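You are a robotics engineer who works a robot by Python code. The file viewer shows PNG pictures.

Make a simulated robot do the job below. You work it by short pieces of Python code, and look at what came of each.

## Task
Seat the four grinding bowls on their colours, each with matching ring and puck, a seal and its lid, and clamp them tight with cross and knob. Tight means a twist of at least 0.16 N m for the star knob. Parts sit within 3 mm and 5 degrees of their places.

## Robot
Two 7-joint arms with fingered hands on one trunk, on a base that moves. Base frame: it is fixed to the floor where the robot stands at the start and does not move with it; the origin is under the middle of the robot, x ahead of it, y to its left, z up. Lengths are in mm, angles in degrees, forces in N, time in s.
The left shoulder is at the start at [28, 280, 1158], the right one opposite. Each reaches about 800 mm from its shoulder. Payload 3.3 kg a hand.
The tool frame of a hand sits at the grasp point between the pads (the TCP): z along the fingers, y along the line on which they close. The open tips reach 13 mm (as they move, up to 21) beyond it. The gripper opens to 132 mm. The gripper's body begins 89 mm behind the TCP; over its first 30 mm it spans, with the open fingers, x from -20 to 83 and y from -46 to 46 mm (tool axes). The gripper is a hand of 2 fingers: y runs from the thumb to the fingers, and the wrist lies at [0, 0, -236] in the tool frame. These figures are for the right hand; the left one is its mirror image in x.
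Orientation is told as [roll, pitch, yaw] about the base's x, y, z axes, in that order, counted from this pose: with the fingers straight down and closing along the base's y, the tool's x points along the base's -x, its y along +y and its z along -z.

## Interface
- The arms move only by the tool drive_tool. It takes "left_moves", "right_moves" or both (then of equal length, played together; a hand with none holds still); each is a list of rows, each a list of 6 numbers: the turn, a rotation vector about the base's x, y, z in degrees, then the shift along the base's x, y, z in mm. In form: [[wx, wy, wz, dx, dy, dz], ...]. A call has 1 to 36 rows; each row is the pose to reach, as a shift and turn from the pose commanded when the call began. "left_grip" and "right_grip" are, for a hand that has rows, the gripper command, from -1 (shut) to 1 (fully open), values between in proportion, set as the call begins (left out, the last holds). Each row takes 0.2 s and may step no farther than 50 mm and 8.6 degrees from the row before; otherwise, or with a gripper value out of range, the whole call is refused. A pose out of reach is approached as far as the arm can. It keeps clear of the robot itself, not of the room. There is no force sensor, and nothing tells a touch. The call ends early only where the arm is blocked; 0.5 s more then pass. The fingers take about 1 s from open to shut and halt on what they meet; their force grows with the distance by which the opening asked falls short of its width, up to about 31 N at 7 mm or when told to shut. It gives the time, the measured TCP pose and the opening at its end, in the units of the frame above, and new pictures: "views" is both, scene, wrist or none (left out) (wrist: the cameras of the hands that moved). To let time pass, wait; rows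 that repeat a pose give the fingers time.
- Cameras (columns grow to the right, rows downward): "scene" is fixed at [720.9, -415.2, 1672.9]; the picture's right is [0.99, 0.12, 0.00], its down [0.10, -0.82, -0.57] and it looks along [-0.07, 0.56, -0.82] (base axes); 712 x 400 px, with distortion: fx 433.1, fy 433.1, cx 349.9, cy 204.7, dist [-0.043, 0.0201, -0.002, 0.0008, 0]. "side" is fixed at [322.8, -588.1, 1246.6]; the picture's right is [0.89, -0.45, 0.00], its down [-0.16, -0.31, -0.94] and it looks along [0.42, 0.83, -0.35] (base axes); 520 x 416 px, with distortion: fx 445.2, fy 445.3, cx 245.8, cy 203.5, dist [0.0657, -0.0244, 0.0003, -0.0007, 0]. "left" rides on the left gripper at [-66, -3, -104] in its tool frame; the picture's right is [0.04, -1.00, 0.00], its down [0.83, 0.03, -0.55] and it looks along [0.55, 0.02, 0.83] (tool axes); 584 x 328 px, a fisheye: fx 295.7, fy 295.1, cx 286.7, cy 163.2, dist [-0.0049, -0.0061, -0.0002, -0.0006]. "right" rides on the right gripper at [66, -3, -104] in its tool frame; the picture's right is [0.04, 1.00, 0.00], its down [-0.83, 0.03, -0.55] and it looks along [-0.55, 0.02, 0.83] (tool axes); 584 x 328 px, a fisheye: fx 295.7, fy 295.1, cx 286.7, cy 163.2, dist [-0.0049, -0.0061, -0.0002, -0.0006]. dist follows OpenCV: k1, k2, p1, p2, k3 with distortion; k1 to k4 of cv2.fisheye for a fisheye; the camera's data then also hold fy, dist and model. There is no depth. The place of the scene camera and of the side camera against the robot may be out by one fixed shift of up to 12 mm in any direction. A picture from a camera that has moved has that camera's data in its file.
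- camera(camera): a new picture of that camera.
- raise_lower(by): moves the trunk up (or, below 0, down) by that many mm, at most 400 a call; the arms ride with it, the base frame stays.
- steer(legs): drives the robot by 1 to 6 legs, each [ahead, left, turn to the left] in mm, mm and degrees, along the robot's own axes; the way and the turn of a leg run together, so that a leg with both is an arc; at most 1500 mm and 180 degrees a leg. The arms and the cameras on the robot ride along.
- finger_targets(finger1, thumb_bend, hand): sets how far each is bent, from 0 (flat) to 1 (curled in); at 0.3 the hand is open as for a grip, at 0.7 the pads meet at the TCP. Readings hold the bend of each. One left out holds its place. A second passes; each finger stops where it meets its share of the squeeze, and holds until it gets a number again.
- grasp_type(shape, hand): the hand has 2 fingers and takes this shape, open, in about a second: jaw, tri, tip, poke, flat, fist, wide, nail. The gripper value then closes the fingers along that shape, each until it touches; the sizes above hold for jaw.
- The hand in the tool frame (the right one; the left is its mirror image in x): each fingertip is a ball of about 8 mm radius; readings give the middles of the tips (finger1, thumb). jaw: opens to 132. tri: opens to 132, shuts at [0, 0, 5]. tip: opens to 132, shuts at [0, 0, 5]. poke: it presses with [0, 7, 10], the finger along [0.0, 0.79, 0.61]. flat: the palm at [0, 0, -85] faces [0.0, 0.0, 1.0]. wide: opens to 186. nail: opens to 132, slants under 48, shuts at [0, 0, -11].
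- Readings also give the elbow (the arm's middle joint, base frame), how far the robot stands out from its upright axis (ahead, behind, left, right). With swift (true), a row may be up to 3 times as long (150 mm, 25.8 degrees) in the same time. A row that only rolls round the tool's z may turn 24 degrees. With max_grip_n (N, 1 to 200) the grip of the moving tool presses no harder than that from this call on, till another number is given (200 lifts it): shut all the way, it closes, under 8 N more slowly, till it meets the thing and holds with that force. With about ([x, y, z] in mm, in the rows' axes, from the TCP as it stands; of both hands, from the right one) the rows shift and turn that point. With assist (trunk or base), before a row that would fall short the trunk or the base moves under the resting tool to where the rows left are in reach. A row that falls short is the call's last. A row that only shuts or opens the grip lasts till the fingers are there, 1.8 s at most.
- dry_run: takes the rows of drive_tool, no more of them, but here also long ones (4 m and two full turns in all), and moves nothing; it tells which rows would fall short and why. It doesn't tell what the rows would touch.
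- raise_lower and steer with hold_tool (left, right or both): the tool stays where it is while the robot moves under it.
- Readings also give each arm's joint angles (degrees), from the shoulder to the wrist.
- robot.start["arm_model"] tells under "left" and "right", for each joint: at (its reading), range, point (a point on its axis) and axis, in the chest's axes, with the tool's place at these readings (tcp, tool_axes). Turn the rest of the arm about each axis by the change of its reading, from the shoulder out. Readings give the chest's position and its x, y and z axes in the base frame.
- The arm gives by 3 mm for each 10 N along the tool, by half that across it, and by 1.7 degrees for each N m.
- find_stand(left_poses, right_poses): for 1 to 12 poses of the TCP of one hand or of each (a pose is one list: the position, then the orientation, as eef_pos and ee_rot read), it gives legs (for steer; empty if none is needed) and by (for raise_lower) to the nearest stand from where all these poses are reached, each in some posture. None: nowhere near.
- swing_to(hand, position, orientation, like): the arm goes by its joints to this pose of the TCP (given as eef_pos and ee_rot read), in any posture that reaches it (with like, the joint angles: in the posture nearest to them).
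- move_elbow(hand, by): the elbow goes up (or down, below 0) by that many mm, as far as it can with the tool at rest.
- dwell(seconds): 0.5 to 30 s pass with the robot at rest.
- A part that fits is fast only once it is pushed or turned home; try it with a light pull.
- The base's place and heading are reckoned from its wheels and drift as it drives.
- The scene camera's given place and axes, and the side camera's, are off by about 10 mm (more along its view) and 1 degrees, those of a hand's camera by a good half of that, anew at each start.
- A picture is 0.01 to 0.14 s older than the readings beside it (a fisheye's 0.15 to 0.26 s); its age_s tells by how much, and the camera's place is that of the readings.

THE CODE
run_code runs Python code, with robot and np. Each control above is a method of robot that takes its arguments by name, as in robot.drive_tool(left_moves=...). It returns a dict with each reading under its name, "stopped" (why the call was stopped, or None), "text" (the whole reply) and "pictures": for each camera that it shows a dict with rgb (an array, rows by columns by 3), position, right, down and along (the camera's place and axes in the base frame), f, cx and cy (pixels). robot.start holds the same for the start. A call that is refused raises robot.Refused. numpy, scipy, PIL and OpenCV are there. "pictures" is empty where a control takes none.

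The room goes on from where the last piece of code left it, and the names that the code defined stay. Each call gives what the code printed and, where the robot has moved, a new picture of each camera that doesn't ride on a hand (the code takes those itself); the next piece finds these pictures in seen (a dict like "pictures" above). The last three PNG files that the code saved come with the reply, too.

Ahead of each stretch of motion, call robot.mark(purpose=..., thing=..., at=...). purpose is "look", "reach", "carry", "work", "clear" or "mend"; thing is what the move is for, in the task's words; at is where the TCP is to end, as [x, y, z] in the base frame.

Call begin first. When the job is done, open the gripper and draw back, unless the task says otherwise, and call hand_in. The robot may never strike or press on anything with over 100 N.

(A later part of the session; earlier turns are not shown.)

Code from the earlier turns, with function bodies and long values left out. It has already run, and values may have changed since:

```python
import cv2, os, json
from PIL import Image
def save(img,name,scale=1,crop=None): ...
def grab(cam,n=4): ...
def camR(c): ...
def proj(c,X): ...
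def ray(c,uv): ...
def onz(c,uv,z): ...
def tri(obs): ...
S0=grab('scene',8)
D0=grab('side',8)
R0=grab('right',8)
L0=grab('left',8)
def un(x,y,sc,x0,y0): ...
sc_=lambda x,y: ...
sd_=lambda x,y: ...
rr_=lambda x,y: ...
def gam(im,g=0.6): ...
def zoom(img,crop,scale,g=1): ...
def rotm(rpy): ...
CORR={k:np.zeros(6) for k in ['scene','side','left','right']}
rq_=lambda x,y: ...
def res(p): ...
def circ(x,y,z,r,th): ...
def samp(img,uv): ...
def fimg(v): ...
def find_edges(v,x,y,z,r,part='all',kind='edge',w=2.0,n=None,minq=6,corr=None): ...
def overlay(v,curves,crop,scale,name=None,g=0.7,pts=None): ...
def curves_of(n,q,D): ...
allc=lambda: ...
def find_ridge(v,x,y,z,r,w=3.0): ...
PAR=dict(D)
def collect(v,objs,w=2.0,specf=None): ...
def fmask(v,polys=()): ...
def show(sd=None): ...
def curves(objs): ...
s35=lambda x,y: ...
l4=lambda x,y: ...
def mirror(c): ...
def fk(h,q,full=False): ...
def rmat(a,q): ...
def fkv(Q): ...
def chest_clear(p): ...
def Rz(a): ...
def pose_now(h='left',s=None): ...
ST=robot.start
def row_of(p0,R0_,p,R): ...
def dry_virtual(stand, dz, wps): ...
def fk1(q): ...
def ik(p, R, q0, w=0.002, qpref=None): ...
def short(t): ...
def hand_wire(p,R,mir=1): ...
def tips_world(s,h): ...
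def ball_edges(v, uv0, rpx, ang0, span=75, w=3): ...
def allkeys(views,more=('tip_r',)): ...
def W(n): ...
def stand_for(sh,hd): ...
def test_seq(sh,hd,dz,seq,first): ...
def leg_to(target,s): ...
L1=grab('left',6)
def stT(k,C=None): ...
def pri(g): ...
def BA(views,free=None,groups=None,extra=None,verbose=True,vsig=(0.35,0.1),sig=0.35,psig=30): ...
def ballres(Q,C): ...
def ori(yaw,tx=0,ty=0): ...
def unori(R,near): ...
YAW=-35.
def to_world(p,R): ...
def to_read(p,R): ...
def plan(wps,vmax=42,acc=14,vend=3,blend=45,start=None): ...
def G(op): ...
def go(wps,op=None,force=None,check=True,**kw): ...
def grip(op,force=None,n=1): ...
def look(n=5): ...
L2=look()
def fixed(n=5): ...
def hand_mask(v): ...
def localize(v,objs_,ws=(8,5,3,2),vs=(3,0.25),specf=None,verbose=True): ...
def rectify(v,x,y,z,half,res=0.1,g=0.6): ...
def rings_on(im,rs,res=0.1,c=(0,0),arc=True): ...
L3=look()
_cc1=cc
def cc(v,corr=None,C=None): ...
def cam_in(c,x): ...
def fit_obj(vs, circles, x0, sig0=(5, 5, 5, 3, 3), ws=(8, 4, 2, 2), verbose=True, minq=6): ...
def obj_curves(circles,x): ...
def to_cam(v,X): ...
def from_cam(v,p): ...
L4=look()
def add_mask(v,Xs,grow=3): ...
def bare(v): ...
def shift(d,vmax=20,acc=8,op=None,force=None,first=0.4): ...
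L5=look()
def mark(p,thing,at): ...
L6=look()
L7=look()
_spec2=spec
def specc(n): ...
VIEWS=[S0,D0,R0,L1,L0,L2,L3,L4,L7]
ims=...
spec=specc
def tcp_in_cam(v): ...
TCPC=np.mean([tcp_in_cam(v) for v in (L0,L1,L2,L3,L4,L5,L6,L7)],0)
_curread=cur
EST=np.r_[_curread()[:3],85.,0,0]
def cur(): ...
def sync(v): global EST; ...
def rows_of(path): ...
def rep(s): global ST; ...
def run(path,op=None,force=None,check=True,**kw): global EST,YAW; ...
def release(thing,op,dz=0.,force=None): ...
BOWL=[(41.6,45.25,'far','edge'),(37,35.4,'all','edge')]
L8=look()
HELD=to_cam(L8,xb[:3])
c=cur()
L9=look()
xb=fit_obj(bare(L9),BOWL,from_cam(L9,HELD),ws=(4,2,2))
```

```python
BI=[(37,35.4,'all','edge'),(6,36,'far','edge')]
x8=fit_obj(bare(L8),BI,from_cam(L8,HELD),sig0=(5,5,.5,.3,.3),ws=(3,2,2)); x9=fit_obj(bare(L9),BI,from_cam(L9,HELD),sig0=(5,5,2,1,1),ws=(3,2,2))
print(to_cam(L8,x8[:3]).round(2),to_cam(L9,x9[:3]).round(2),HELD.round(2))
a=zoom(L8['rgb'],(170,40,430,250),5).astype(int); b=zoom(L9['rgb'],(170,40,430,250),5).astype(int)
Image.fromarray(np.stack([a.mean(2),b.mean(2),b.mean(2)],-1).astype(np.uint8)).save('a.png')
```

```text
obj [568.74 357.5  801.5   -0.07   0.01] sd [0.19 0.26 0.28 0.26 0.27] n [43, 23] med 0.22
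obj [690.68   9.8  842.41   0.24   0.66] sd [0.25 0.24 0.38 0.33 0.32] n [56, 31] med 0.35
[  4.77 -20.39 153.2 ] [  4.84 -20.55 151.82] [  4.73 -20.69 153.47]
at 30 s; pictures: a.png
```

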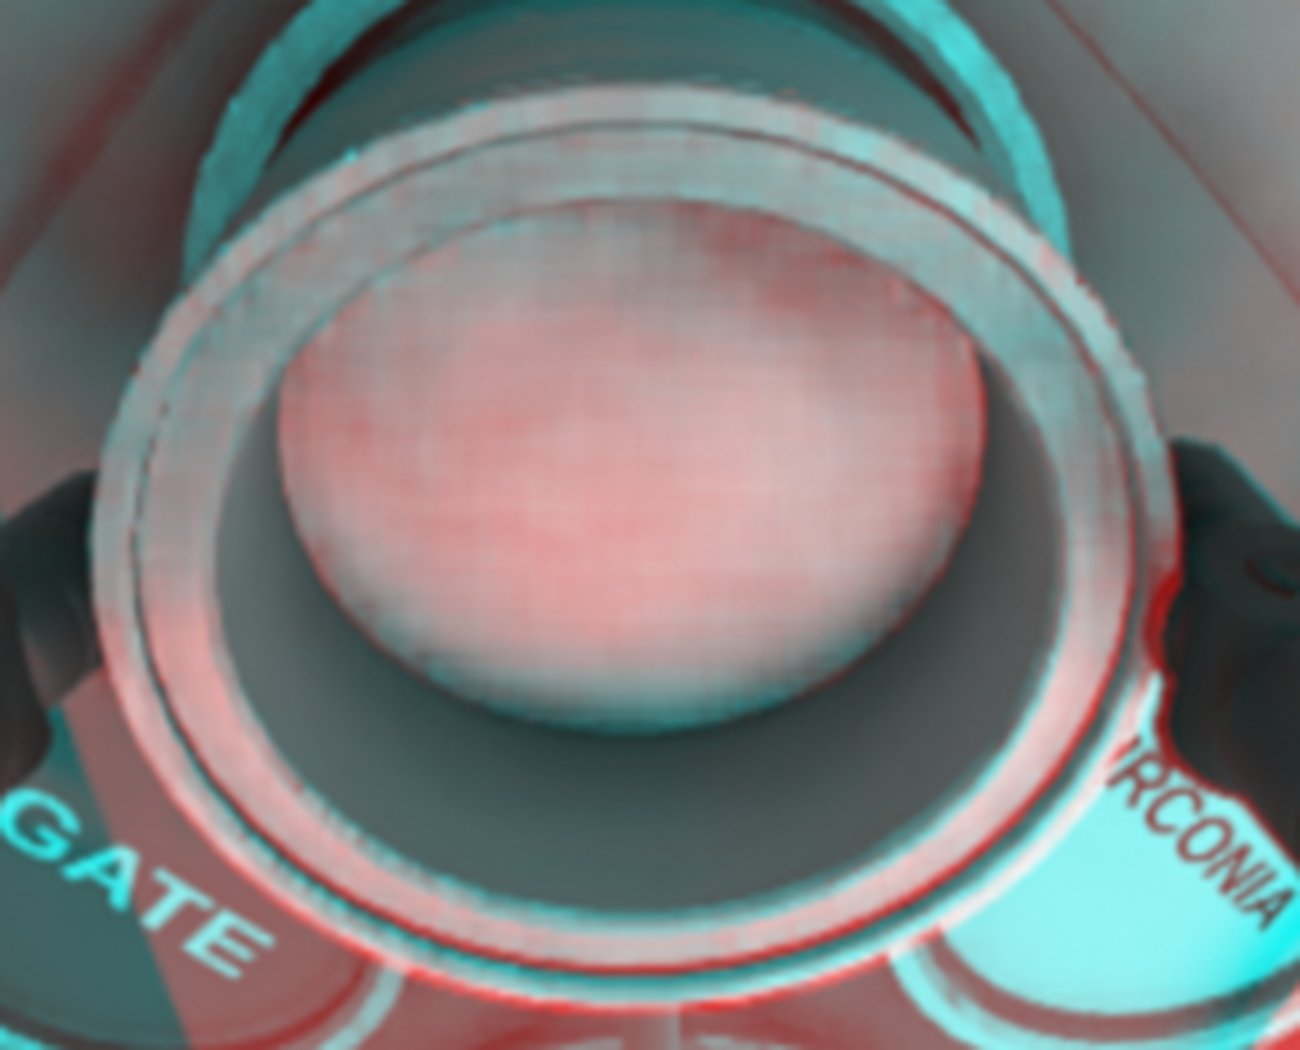

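```python
shift([0.9,0.3,-26.5])
release('steel grinding bowl',110)
L10=look(); localize(L10,['dA','dS','dZ','s1','knob'],ws=(5,3,2,2)); sync(L10); fit_obj(L10,BI,[*W('dS'),815],sig0=(3,3,3,1,1),ws=(4,2,2))
mark('reach','agate grinding bowl',[*W('bA'),831])
c=cur(); go([[c[0],c[1],888,42],[650,250,888,42],[*W('bA')+[4,-12],884,40],[*W('bA'),876,40]],blend=60)
L11=look(); localize(L11,['s4','pN','lS','knob'],ws=(6,4,2,2)); sync(L11); xb=fit_obj(L11,BOWL,[*W('bA'),801],sig0=(5,5,.5,.3,.3))
overlay(L11,curves(['s4','pN','lS','knob'])+obj_curves(BOWL,xb),(0,0,584,328),2.7,'a.png')
```

```text
t 31.2 stop None gap 82.1 tips [[-0.6, 50.2, 5.0], [0.5, -51.4, 5.1]] q [84, 44, -108, 91, -67, -5, -56] elbow [646, 190, 1240]
  rows 3 cmd [691.1  10.2 844.   42.    0.    0. ] read-cmd [ 0.4 -0.7  4.5  0.2 -0.   0.1]
t 32.4 stop None gap 111.6 tips [[-0.6, 62.7, 5.1], [0.1, -63.7, 4.5]] q [83, 44, -109, 91, -66, -6, -56] elbow [648, 191, 1235]
  rows 1 cmd [691.1  10.2 844.   42.    0.    0. ] read-cmd [ 1.5 -0.5  0.4  0.2 -0.1  0.2]
loc e [ 0.51 -0.24 -1.23 -0.26  0.15 -0.01] world shift [1.   0.17 0.89]
sync [-0.5 -1.1  2.1] -> [690.6   9.1 846.1]
obj [691.66   9.92 819.02   0.34   0.68] sd [0.26 0.24 0.38 0.33 0.33] n [60, 31] med 0.33
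t 36.5 stop None gap 111.4 tips [[-0.6, 62.7, 5.1], [0.1, -63.7, 4.5]] q [86, 126, -114, 100, -63, -2, -132] elbow [379, 459, 1276]
  rows 15 cmd [561.6 464.  876.   40.    0.    0. ] read-cmd [-1.2 -0.8 -3.4  0.1  0.2 -0.1]
loc e [ 0.09  0.27 -0.45  0.03 -0.04  0.  ] world shift [ 0.08 -0.06  0.52]
sync [-0.6 -1.5 -2.1] -> [561.  462.5 873.9]
obj [562.55 464.03 801.08  -0.     0.05] sd [0.26 0.24 0.34 0.29 0.28] n [25, 48] med 0.36
at 36 s; pictures: scene, side, a.png
```

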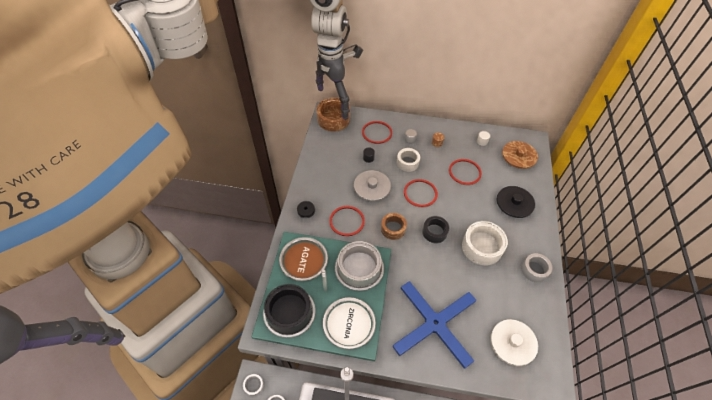

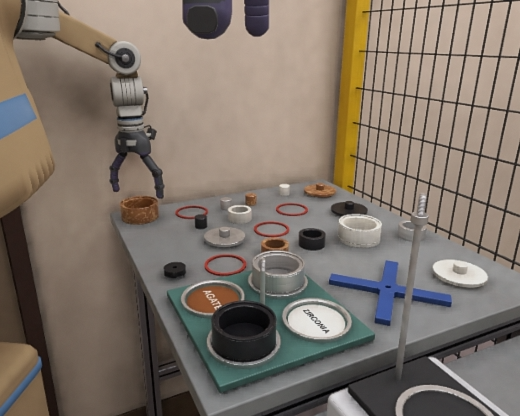

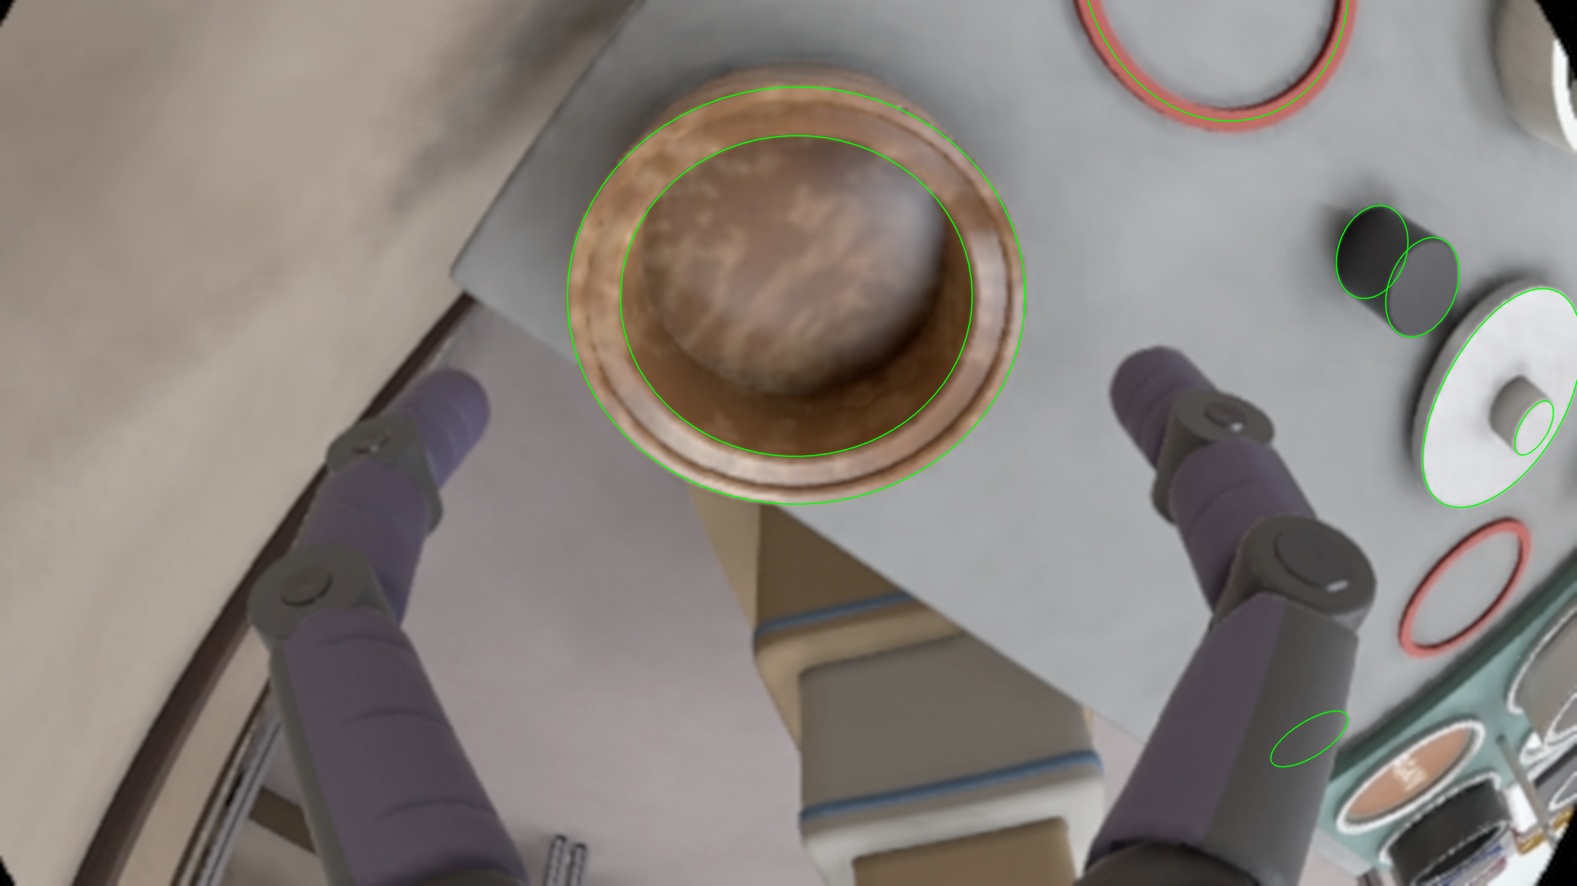

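```python
S6,D6=fixed(8)
BF=[(41.0,45.4,'far','edge'),(37.5,35.6,'near','edge')]
xn=fit_obj([S6,D6],BF,[*W('dN'),815],ws=(3,2,2)); xs=fit_obj([S6,D6],BF,[*W('dS'),815],ws=(3,2,2)); 
print(W('dN'),W('dS'))
fit_obj([S0,D0],BF,[*W('bN'),801],ws=(3,2,2)); fit_obj([S0,D0],BF,[*W('bS'),801],ws=(3,2,2)); print(W('bN'),W('bS'))
cv_=obj_curves([(41,45.4)],np.r_[W('dN'),815.2,0,0])+obj_curves([(41,45.4)],np.r_[W('dS'),815.2,0,0])
overlay(D6,cv_,(195,240,325,375),9,'a.png')
overlay(L10,[],(130,0,470,270),4.5,'b.png',g=1.3)
```

```text
obj [ 562.41 -109.14  814.81   -0.32    0.85] sd [0.72 0.93 0.74 0.95 0.94] n [23, 15, 26, 19] med 0.23
obj [689.8   10.59 814.92   0.48   1.63] sd [1.18 1.34 1.1  1.06 1.49] n [21, 14, 17, 13] med 0.35
[ 562.66780859 -108.73780061] [691.25359478   9.94193885]
obj [563.9  254.45 800.84  -1.15   0.57] sd [0.95 1.69 1.06 1.12 1.2 ] n [15, 11, 13, 11] med 0.11
obj [568.03 357.85 801.01   0.92   0.21] sd [1.31 2.05 1.42 1.24 1.6 ] n [15, 9, 14, 10] med 0.1
[564.22622561 255.38050805] [568.46460944 357.0102975 ]
at 36 s; pictures: a.png, b.png
```

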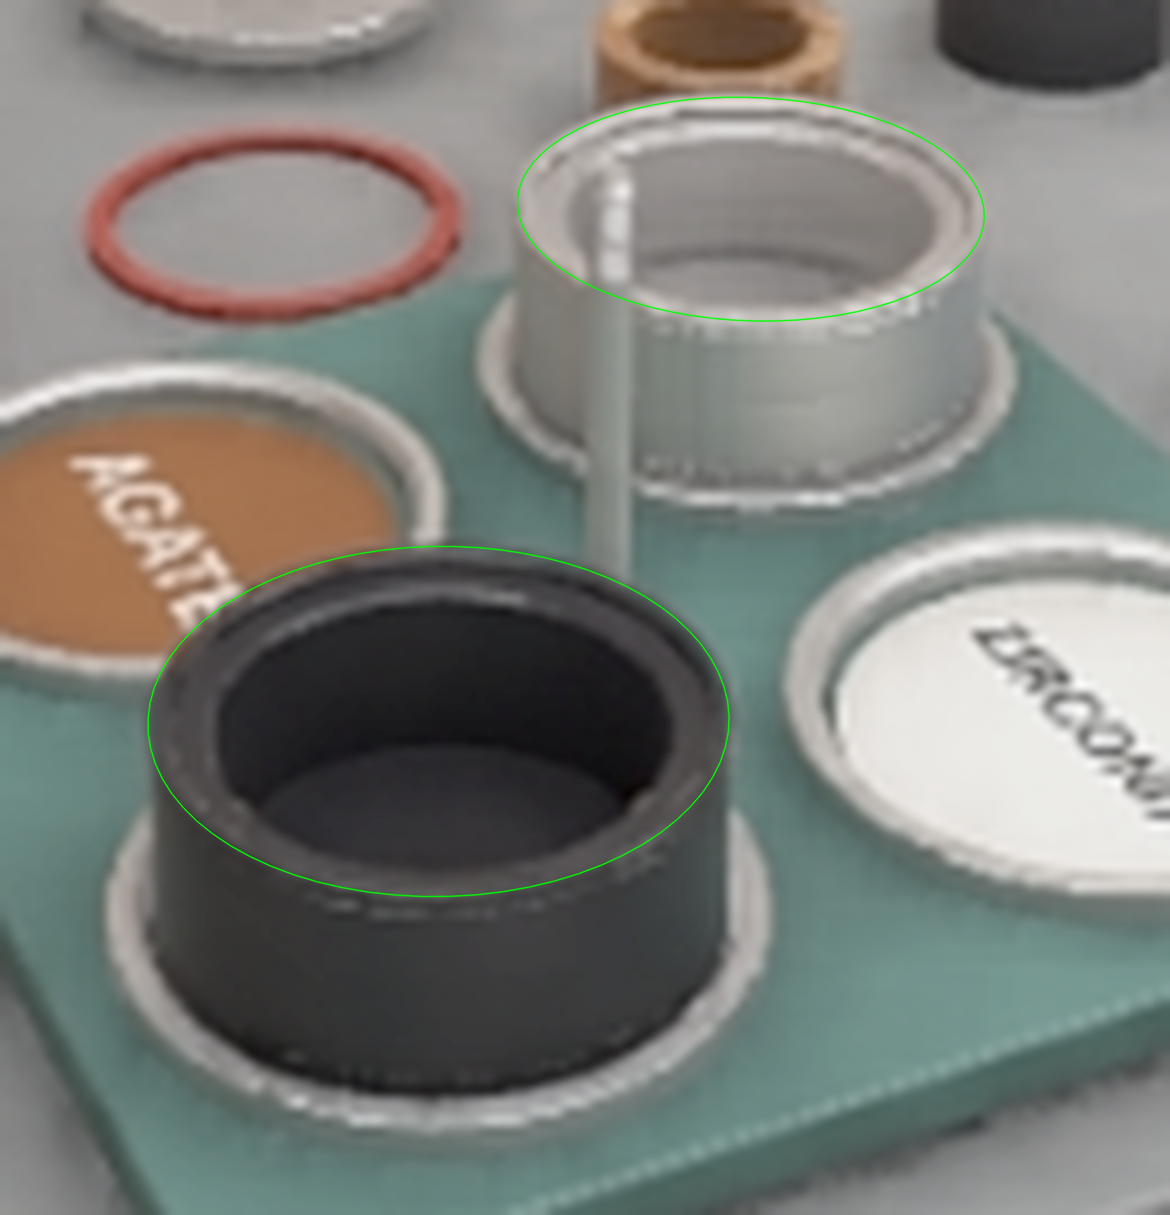

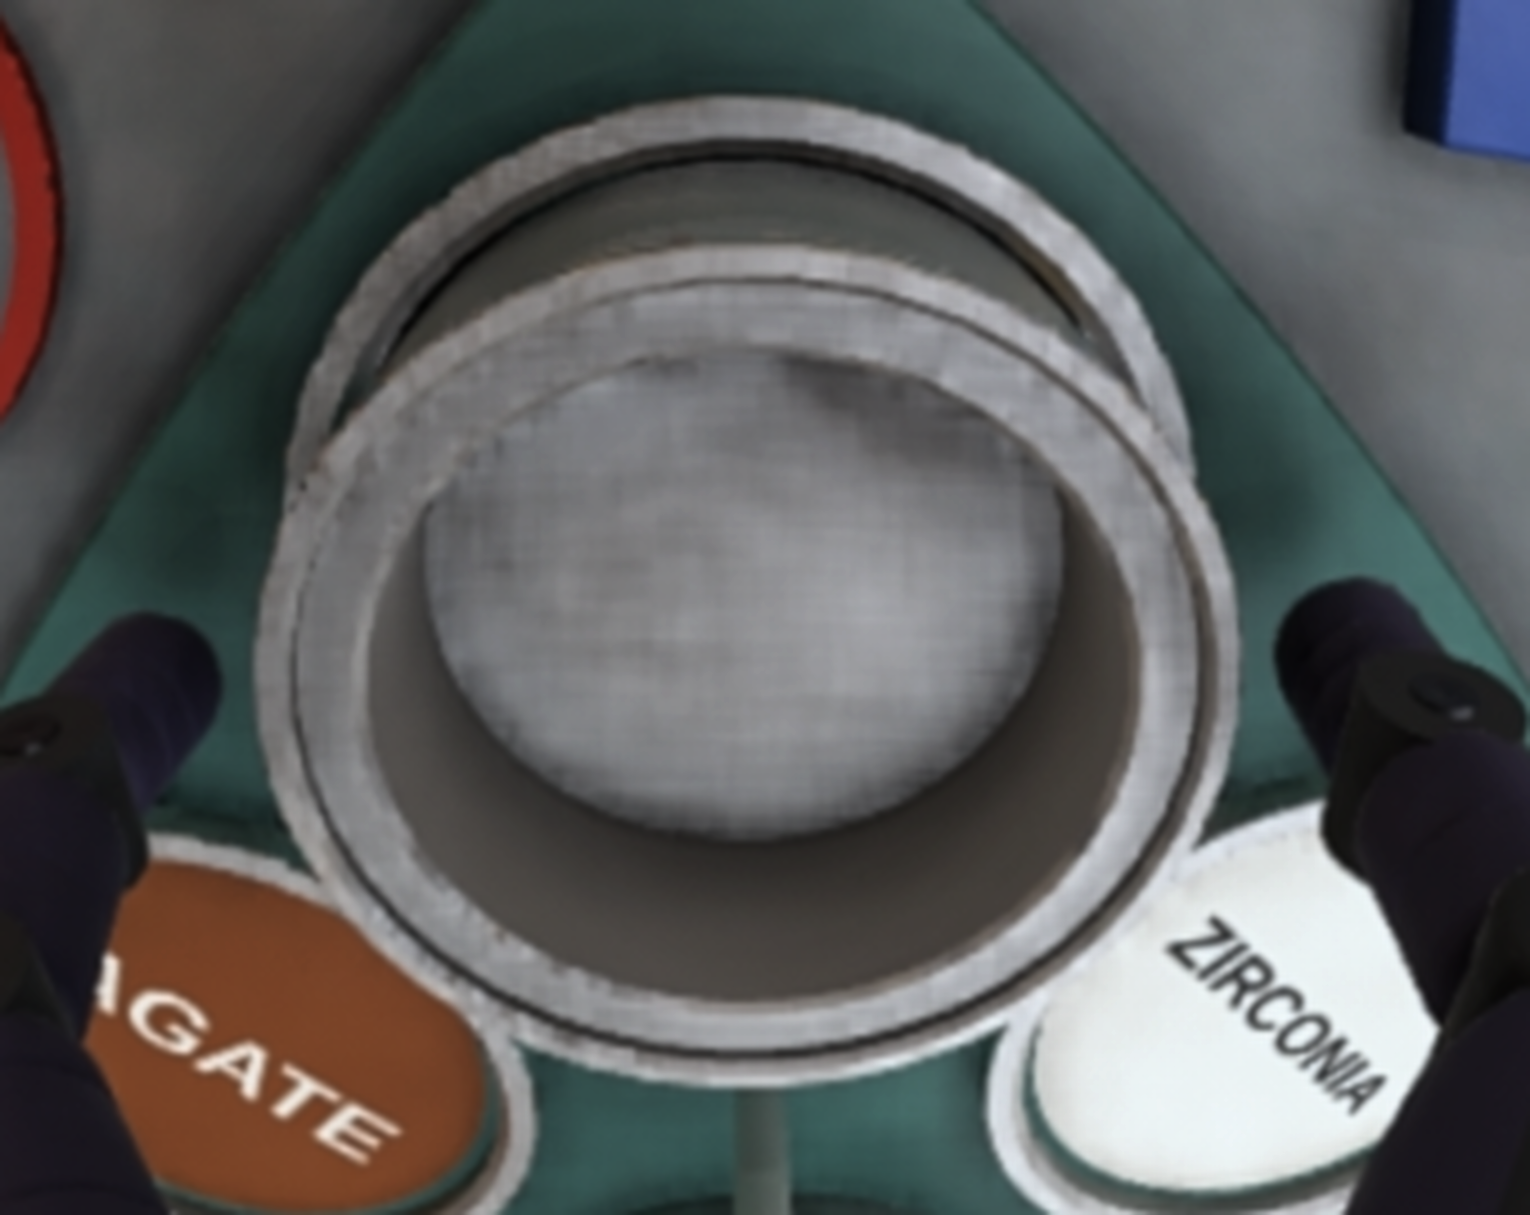

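```python
go([[*xb[:2],858,40],[*xb[:2],830,40]],vmax=25); grip(0)
L12=look(); add_mask(L12,obj_curves([(42,45.5),(0,45.5)],xb)); localize(L12,['s4','pN','lS','s1'],ws=(6,4,2,2)); sync(L12)
xb=fit_obj(bare(L12),BOWL,xb,sig0=(5,5,.5,.3,.3)); HELD=to_cam(L12,xb[:3])
mark('carry','agate grinding bowl',[*W('dA'),845])
c=cur(); go([[c[0],c[1]-2,876,42],[605,220,884,95],[*W('dA')+[0,30],882,128],[*W('dA'),872,132]],blend=50)
L13=look(); add_mask(L13,obj_curves([(42,45.5),(0,45.5)],np.r_[from_cam(L13,HELD),0,0]))
localize(L13,['dA','dZ','s1','rA','rN'],ws=(5,3,2,2)); sync(L13)
xb=fit_obj(bare(L13),BOWL,from_cam(L13,HELD),sig0=(3,3,1,1,1),ws=(4,2,2)); print('held pred',from_cam(L13,HELD).round(2),'seat',W('dA').round(2))
overlay(L13,curves(['dA','dZ','s1','rA','rN'])+obj_curves(BOWL,xb),(0,0,584,328),2.7,'a.png',pts=L13['_uv'])
```

```text
t 37.7 stop None gap 111.4 tips [[-0.6, 62.7, 5.1], [0.1, -63.7, 4.5]] q [93, 123, -126, 93, -56, -3, -135] elbow [393, 458, 1252]
  rows 4 cmd [562.6 464.  830.   40.    0.    0. ] read-cmd [ 1.4  2.2  1.   0.1  0.2 -0.1]
t 39.5 stop None gap 81.0 tips [[-0.6, 48.9, 5.1], [0.2, -51.1, 4.3]] q [93, 123, -126, 93, -56, -3, -135] elbow [393, 458, 1252]
loc e [-0.32  0.55  0.29  0.04 -0.02  0.02] world shift [-0.69 -0.13  0.06]
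sync [ 1.   1.  -0.1] -> [563.6 465.  829.9]
obj [563.16 463.6  800.94   0.02  -0.01] sd [0.23 0.22 0.25 0.26 0.26] n [26, 60] med 0.27
t 43.0 stop None gap 80.5 tips [[-0.6, 48.9, 5.1], [0.2, -51.1, 4.3]] q [89, 42, -115, 124, -69, -15, 67] elbow [650, 178, 1256]
  rows 15 cmd [567.6  15.  872.  132.    0.    0. ] read-cmd [-0.8  0.2 -0.   0.3  0.1  0.3]
loc e [-1.28 -1.02  0.46 -0.12 -0.17 -0.02] world shift [-1.37 -0.36 -0.94]
sync [-1.6  0.3  0.3] -> [566.   15.3 872.3]
obj [567.27  14.87 843.     0.43   0.14] sd [0.36 0.39 0.38 0.48 0.5 ] n [24, 59] med 0.28
held pred [567.35  15.07 843.3 ] seat [567.59  14.97]
at 43 s; pictures: scene, side, a.png
```

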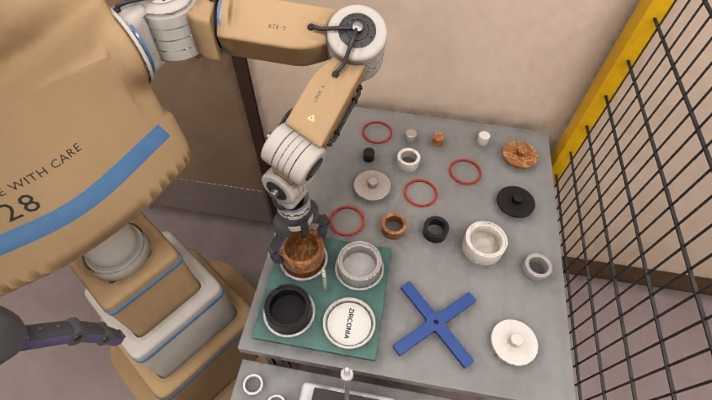

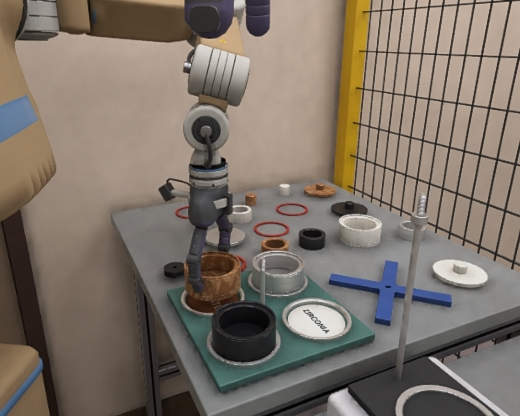

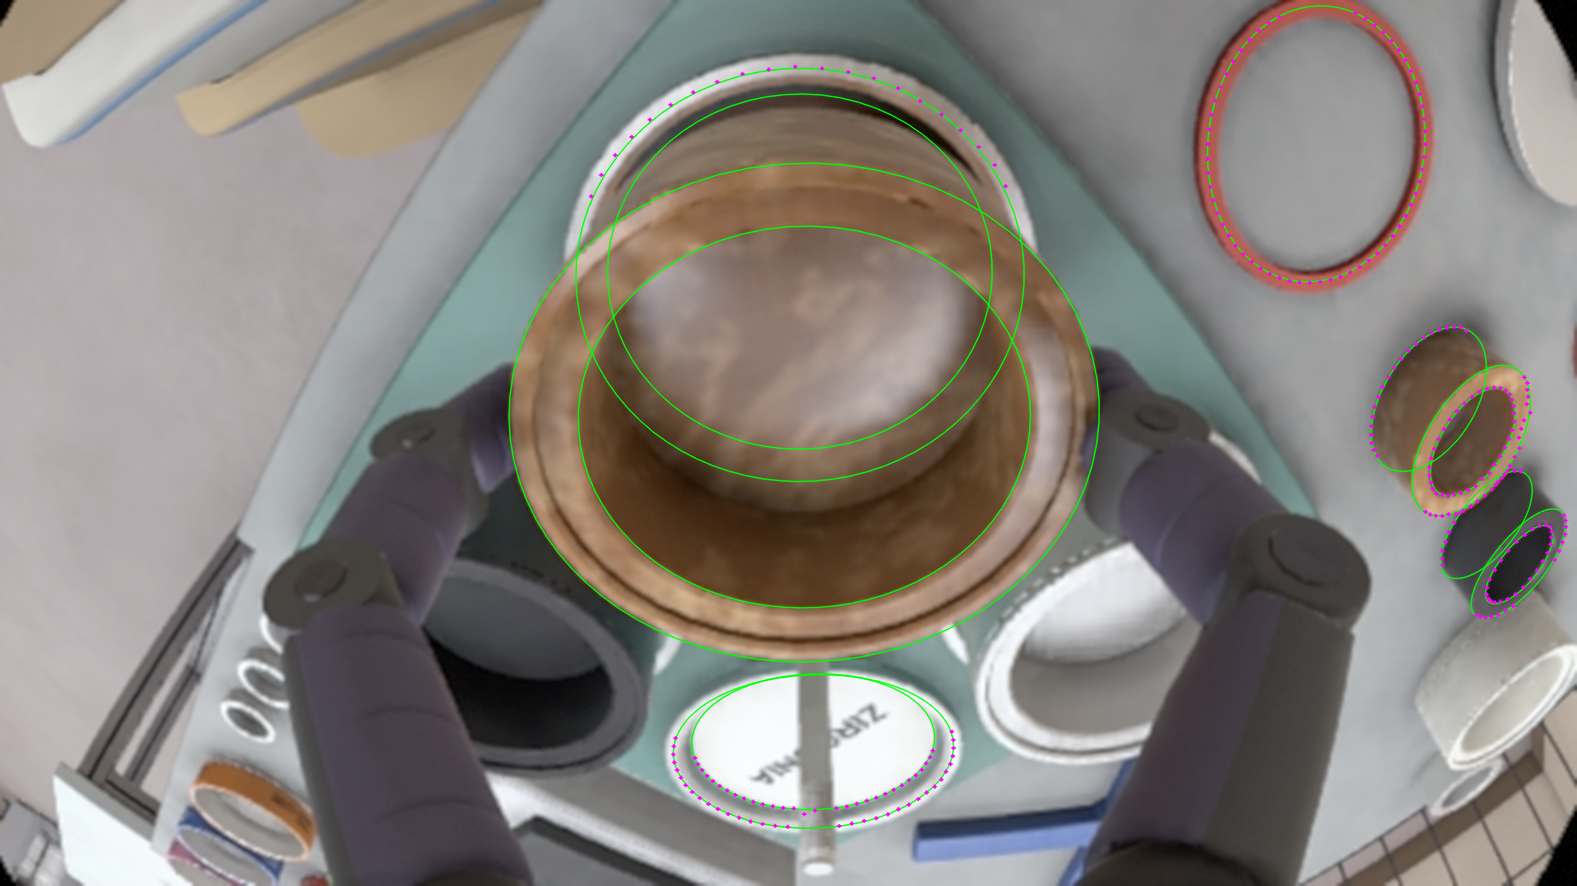

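```python
def release(thing,op,rise=30,dz=0.,force=None,wait=1):
    c=cur(); c[2]+=dz; e=c.copy(); e[2]+=rise; mark('clear',thing,e)
    pth=[c]*wait+(list(plan([e],start=c,vmax=25,acc=12,vend=5)) if rise else []); run(np.array(pth),op=op,force=force,check=False)
shift([0.3,0,-28.0])
release('agate grinding bowl',108,36)
L14=look()
mark('reach','agate ring',[*W('rA'),820])
c=cur(); go([[640,75,890,100],[*W('rA')+[-8,-5],880,64],[*W('rA'),862,60]],op=0,blend=50)
L15=look(); S7,D7=fixed(8)
localize(L15,['s1','rN','rA','dZ','knob'],ws=(6,4,2,2)); sync(L15)
overlay(L15,curves(['s1','rN','rA','dZ','knob']),(0,0,584,328),2.7,'a.png')
overlay(D7,[],(235,160,315,270),11,'b.png')
```

```text
t 44.2 stop None gap 80.0 tips [[-0.6, 48.9, 5.1], [0.2, -51.1, 4.3]] q [85, 41, -116, 120, -66, -18, 63] elbow [647, 179, 1243]
  rows 4 cmd [566.3  15.3 844.3 132.    0.    0. ] read-cmd [-0.2  1.   1.2  0.2  0.1  0.3]
t 46.3 stop None gap 108.9 tips [[-0.4, 61.9, 4.9], [-0.1, -63.3, 4.2]] q [90, 42, -113, 125, -70, -14, 68] elbow [648, 181, 1259]
  rows 4 cmd [566.3  15.3 880.3 132.    0.    0. ] read-cmd [ 0.9 -1.4  0.2  0.2  0.1  0.3]
t 49.3 stop None gap 32.5 tips [[-0.1, 19.8, 5.4], [-0.8, -27.4, 4.1]] q [94, 58, -123, 84, -60, 4, -58] elbow [636, 260, 1267]
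  rows 12 cmd [756.2 129.7 862.   60.    0.    0. ] read-cmd [ 2.6 -1.4  0.1 -0.1  0.1 -0.1]
loc e [ 0.64 -0.06 -0.86 -0.07  0.11 -0.02] world shift [0.82 0.11 0.68]
sync [ 2.4 -1.2  0.8] -> [758.6 128.5 862.8]
at 50 s; pictures: scene, side, a.png, b.png
```

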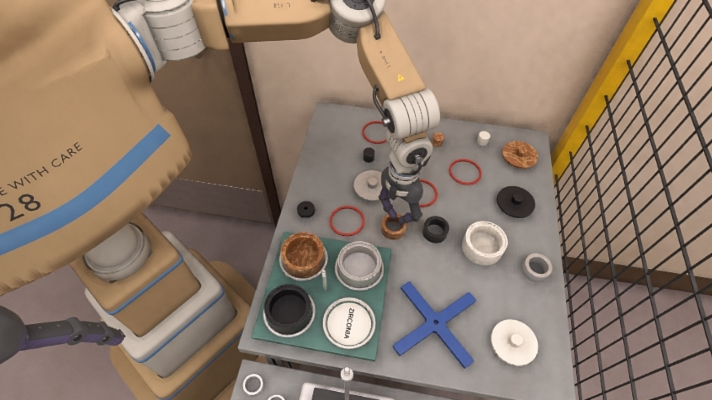

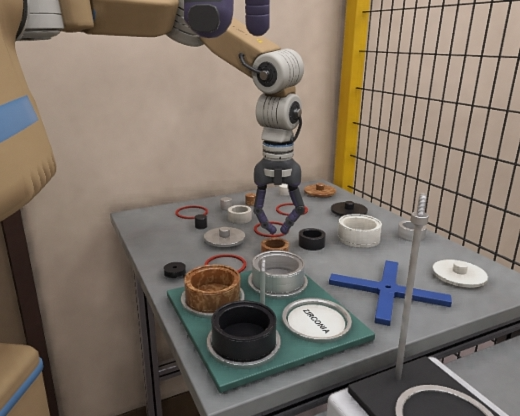

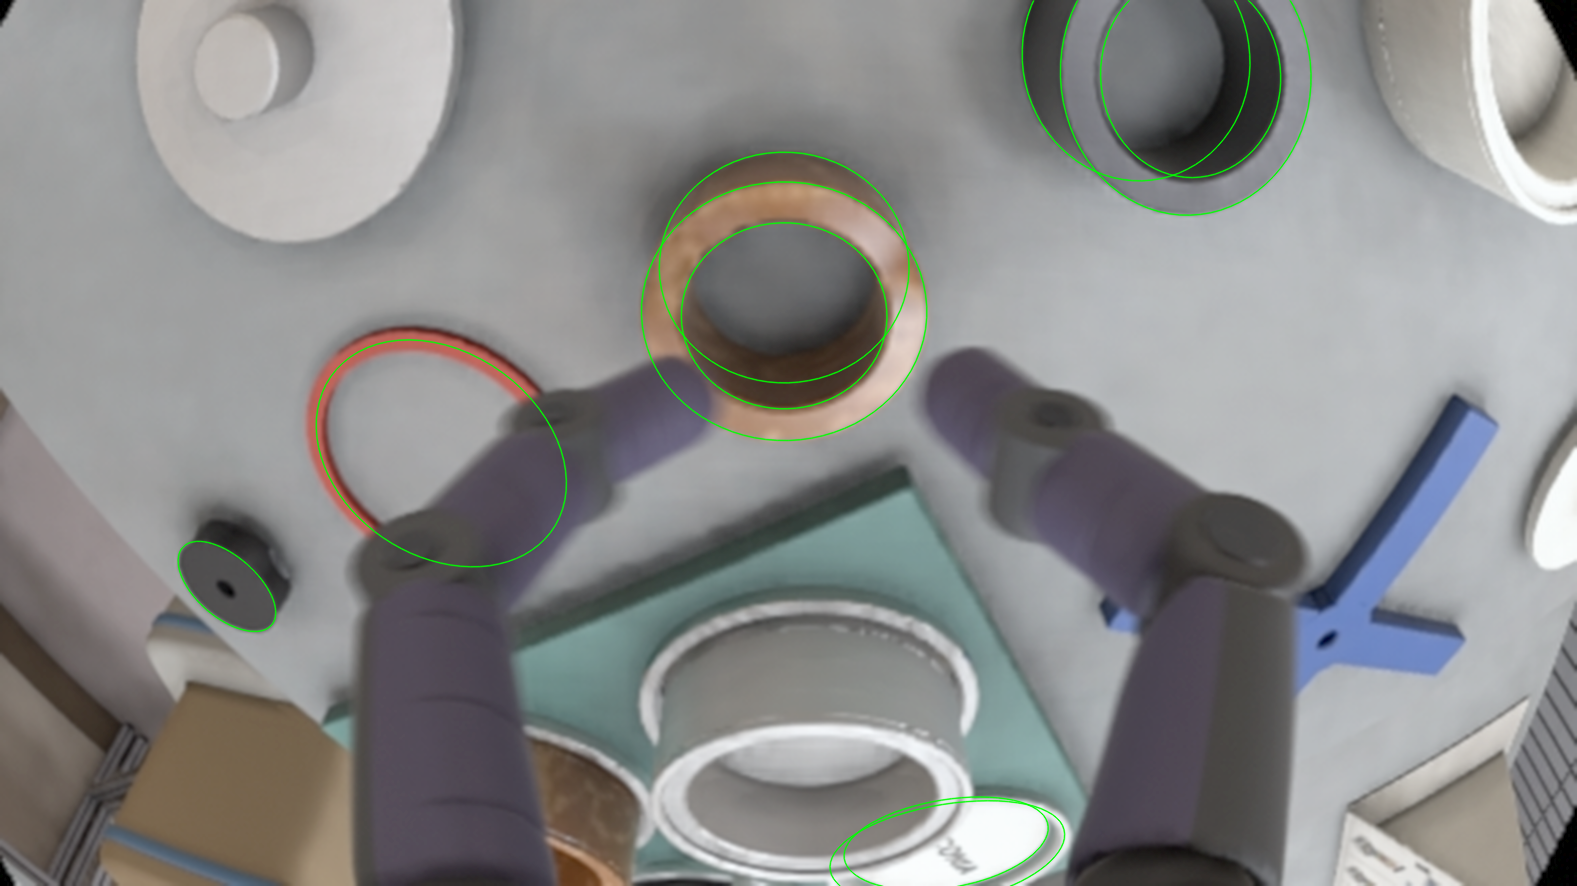

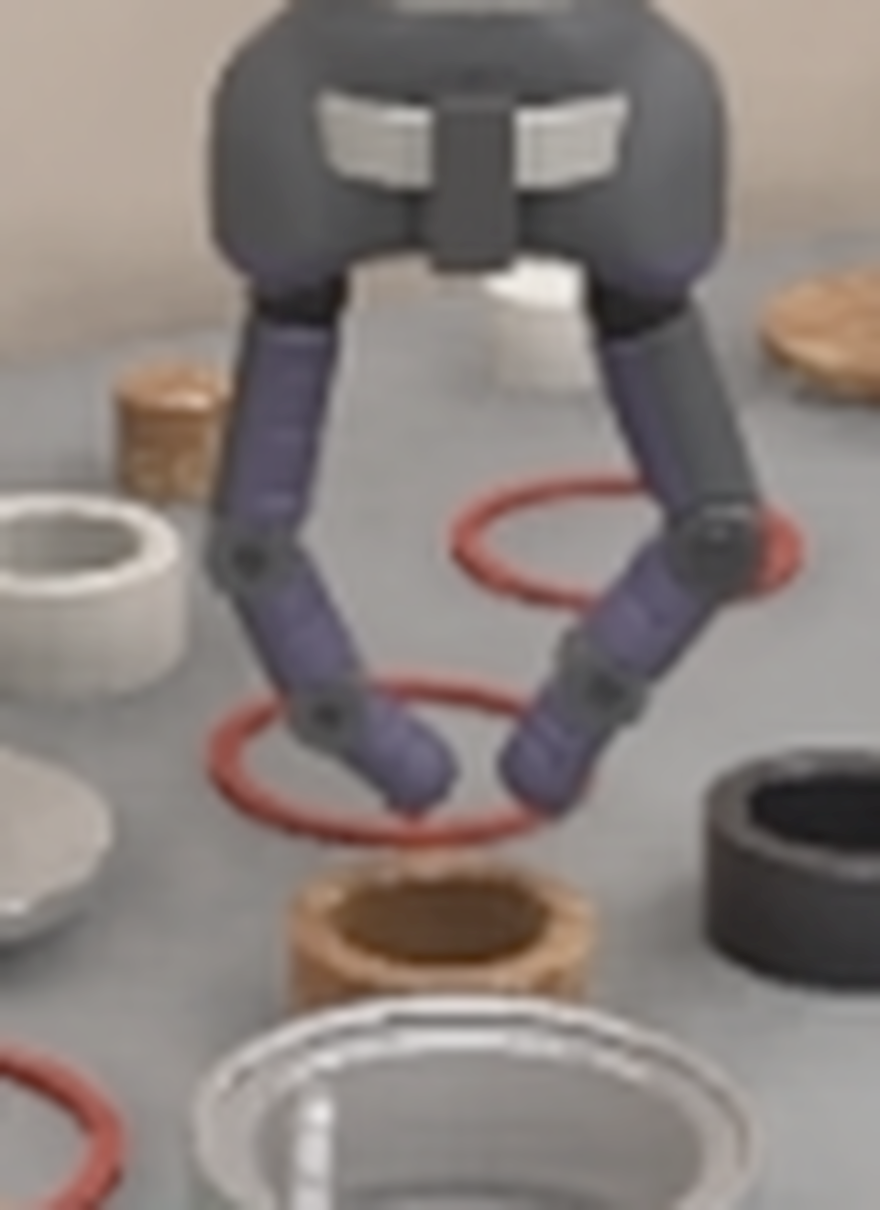

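```python
import time
time.sleep(1.0)
S7,D7=fixed(8); L15=look(); print(robot.dry_run(left_moves=[[0]*6])['text'], ST['left_bend'])
def rect_plane(v,o,ex,ey,x0,x1,y0,y1,res=0.15,g=0.6):
    a=np.arange(x0,x1,res); b=np.arange(y0,y1,res); A,B=np.meshgrid(a,b); X=np.array(o)+A[...,None]*np.array(ex)+B[...,None]*np.array(ey)
    uv=proj(cc(v),X.reshape(-1,3)).reshape(*A.shape,2).astype(np.float32); im=gam(cv2.remap(v['rgb'],uv[...,0],uv[...,1],cv2.INTER_CUBIC),g).copy()
    for t in range(int(np.ceil(x0/10))*10,int(x1),10):
        for s in range(int(np.ceil(y0/10))*10,int(y1),10): cv2.circle(im,(int((t-x0)/res),int((s-y0)/res)),4 if (t==0 or s==0) else 2,(0,255,0),-1)
    return im
def finger_view(v,pose=None,x=0,**k):
    c=cur() if pose is None else pose; R=ori(*c[3:]); return rect_plane(v,c[:3]+R[:,0]*x,R[:,1],R[:,2],-60,60,-100,25,**k)
Image.fromarray(np.hstack([finger_view(D7),finger_view(L15)])).save('a.png')
```

```text
every row is in reach
left fingertips at the last pose, as now bent (base frame): [[752.0, 133.0, 858.0], [770.0, 123.0, 858.0]] [0.63, 0.58]
at 50 s; pictures: scene, side, a.png
```

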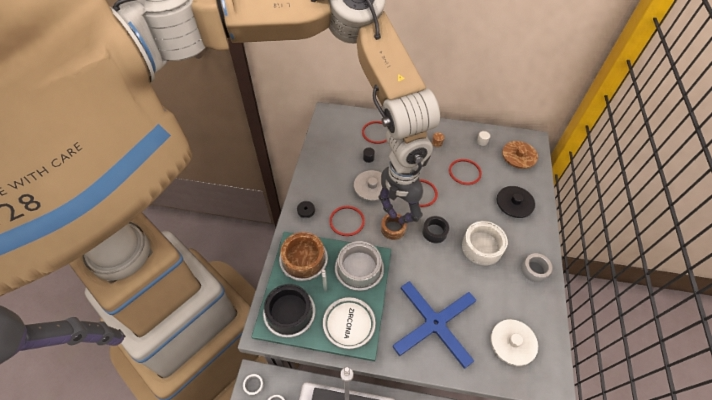

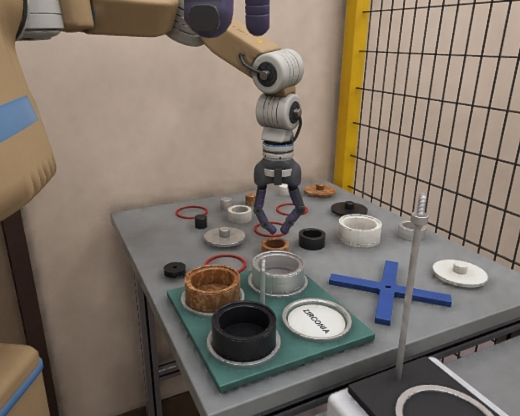

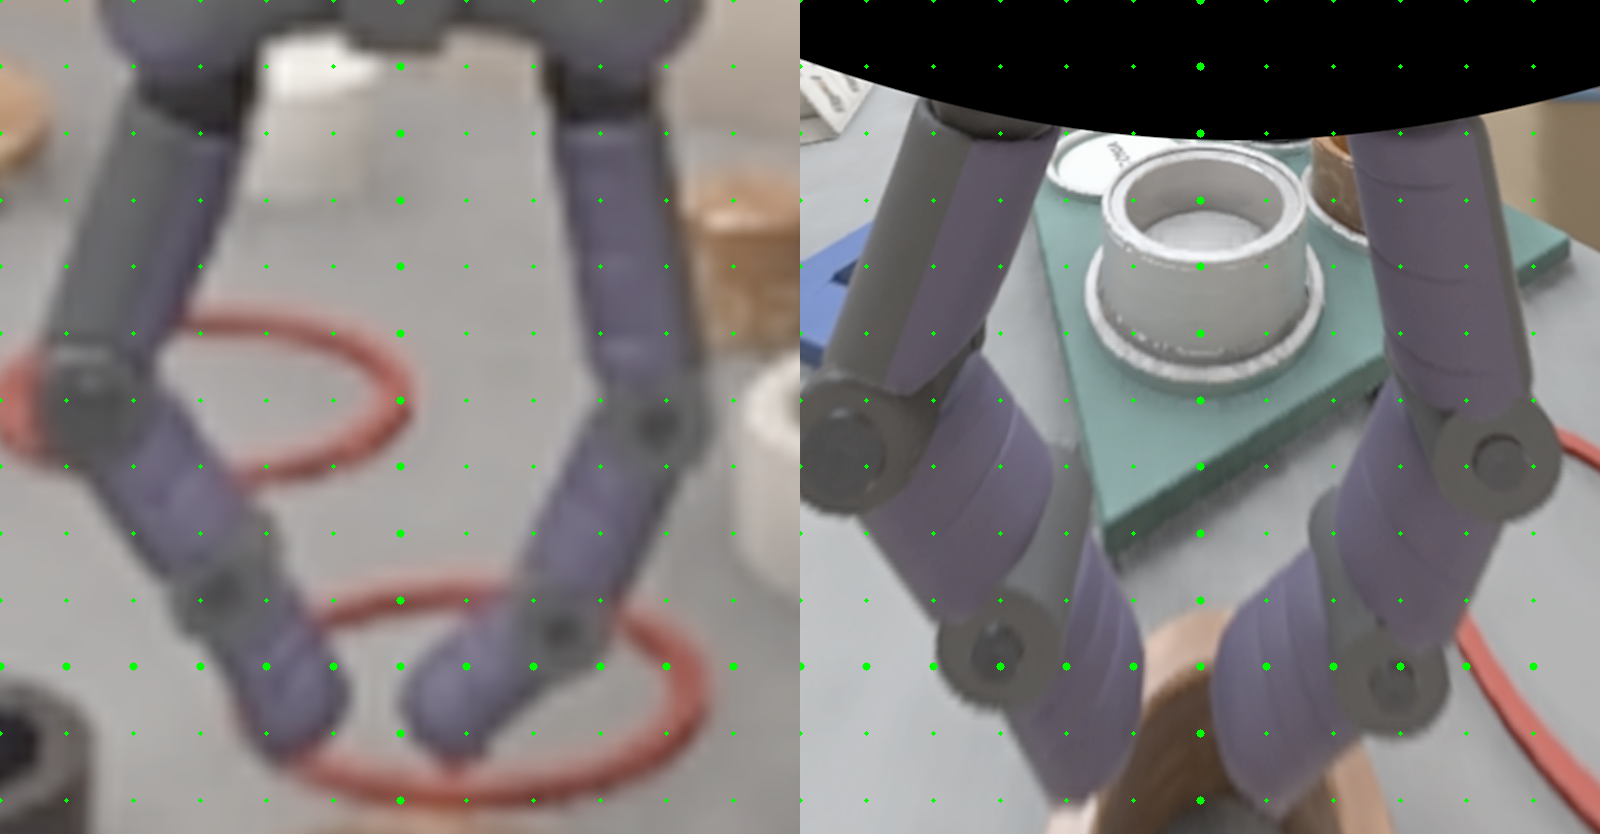

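```python
RING=[(25.9,28.8,'far','edge'),(25.9,20.7,'all','edge')]
xr=fit_obj(L15,RING,[*W('rA'),801],sig0=(5,5,.5,.3,.3),ws=(4,2,2))
c=cur(); pth=[c+[0,0,-2,0,0,0],np.r_[xr[:2],856,60,0,0]]+list(plan([[*xr[:2],828.6,60]],start=np.r_[xr[:2],856,60,0,0],vmax=10,acc=6,vend=3))
run(np.array(pth),op=76); grip(0,force=12)
L16=look(); S8,D8=fixed(6); add_mask(L16,obj_curves([(26,29),(0,29)],xr)); localize(L16,['s1','rN','lS','knob'],ws=(6,4,2,2)); sync(L16)
xr=fit_obj(bare(L16),RING,xr,sig0=(5,5,.5,.3,.3),ws=(5,3,2)); HELD=to_cam(L16,xr[:3])
overlay(L16,curves(['s1','rN','lS','knob'])+obj_curves(RING,xr),(0,0,584,328),2.7,'a.png')
Image.fromarray(np.hstack([finger_view(D8),finger_view(L16)])).save('b.png')
```

```text
obj [756.33 129.82 801.14  -0.04   0.01] sd [0.28 0.28 0.47 0.29 0.3 ] n [13, 38] med 0.65
t 52.6 stop None gap 74.6 tips [[0.0, 45.1, 6.1], [-0.5, -45.3, 4.6]] q [88, 57, -123, 81, -55, 3, -58] elbow [636, 257, 1248]
  rows 6 cmd [756.3 129.8 828.6  60.    0.    0. ] read-cmd [-1.9  1.6  0.5  0.   0.  -0.1]
t 54.3 stop None gap 51.2 tips [[-0.6, 34.2, 4.4], [0.5, -32.6, 3.8]] q [88, 57, -123, 81, -55, 3, -58] elbow [636, 257, 1248]
loc e [-0.59 -0.29 -0.54 -0.06  0.12  0.11] world shift [-0.21  0.78  0.29]
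sync [-1.4  1.5  0.3] -> [754.9 131.4 828.9]
obj [754.64 131.62 801.6   -0.13   0.11] sd [0.24 0.28 0.39 0.28 0.29] n [23, 55] med 0.4
at 54 s; pictures: scene, side, a.png, b.png
```

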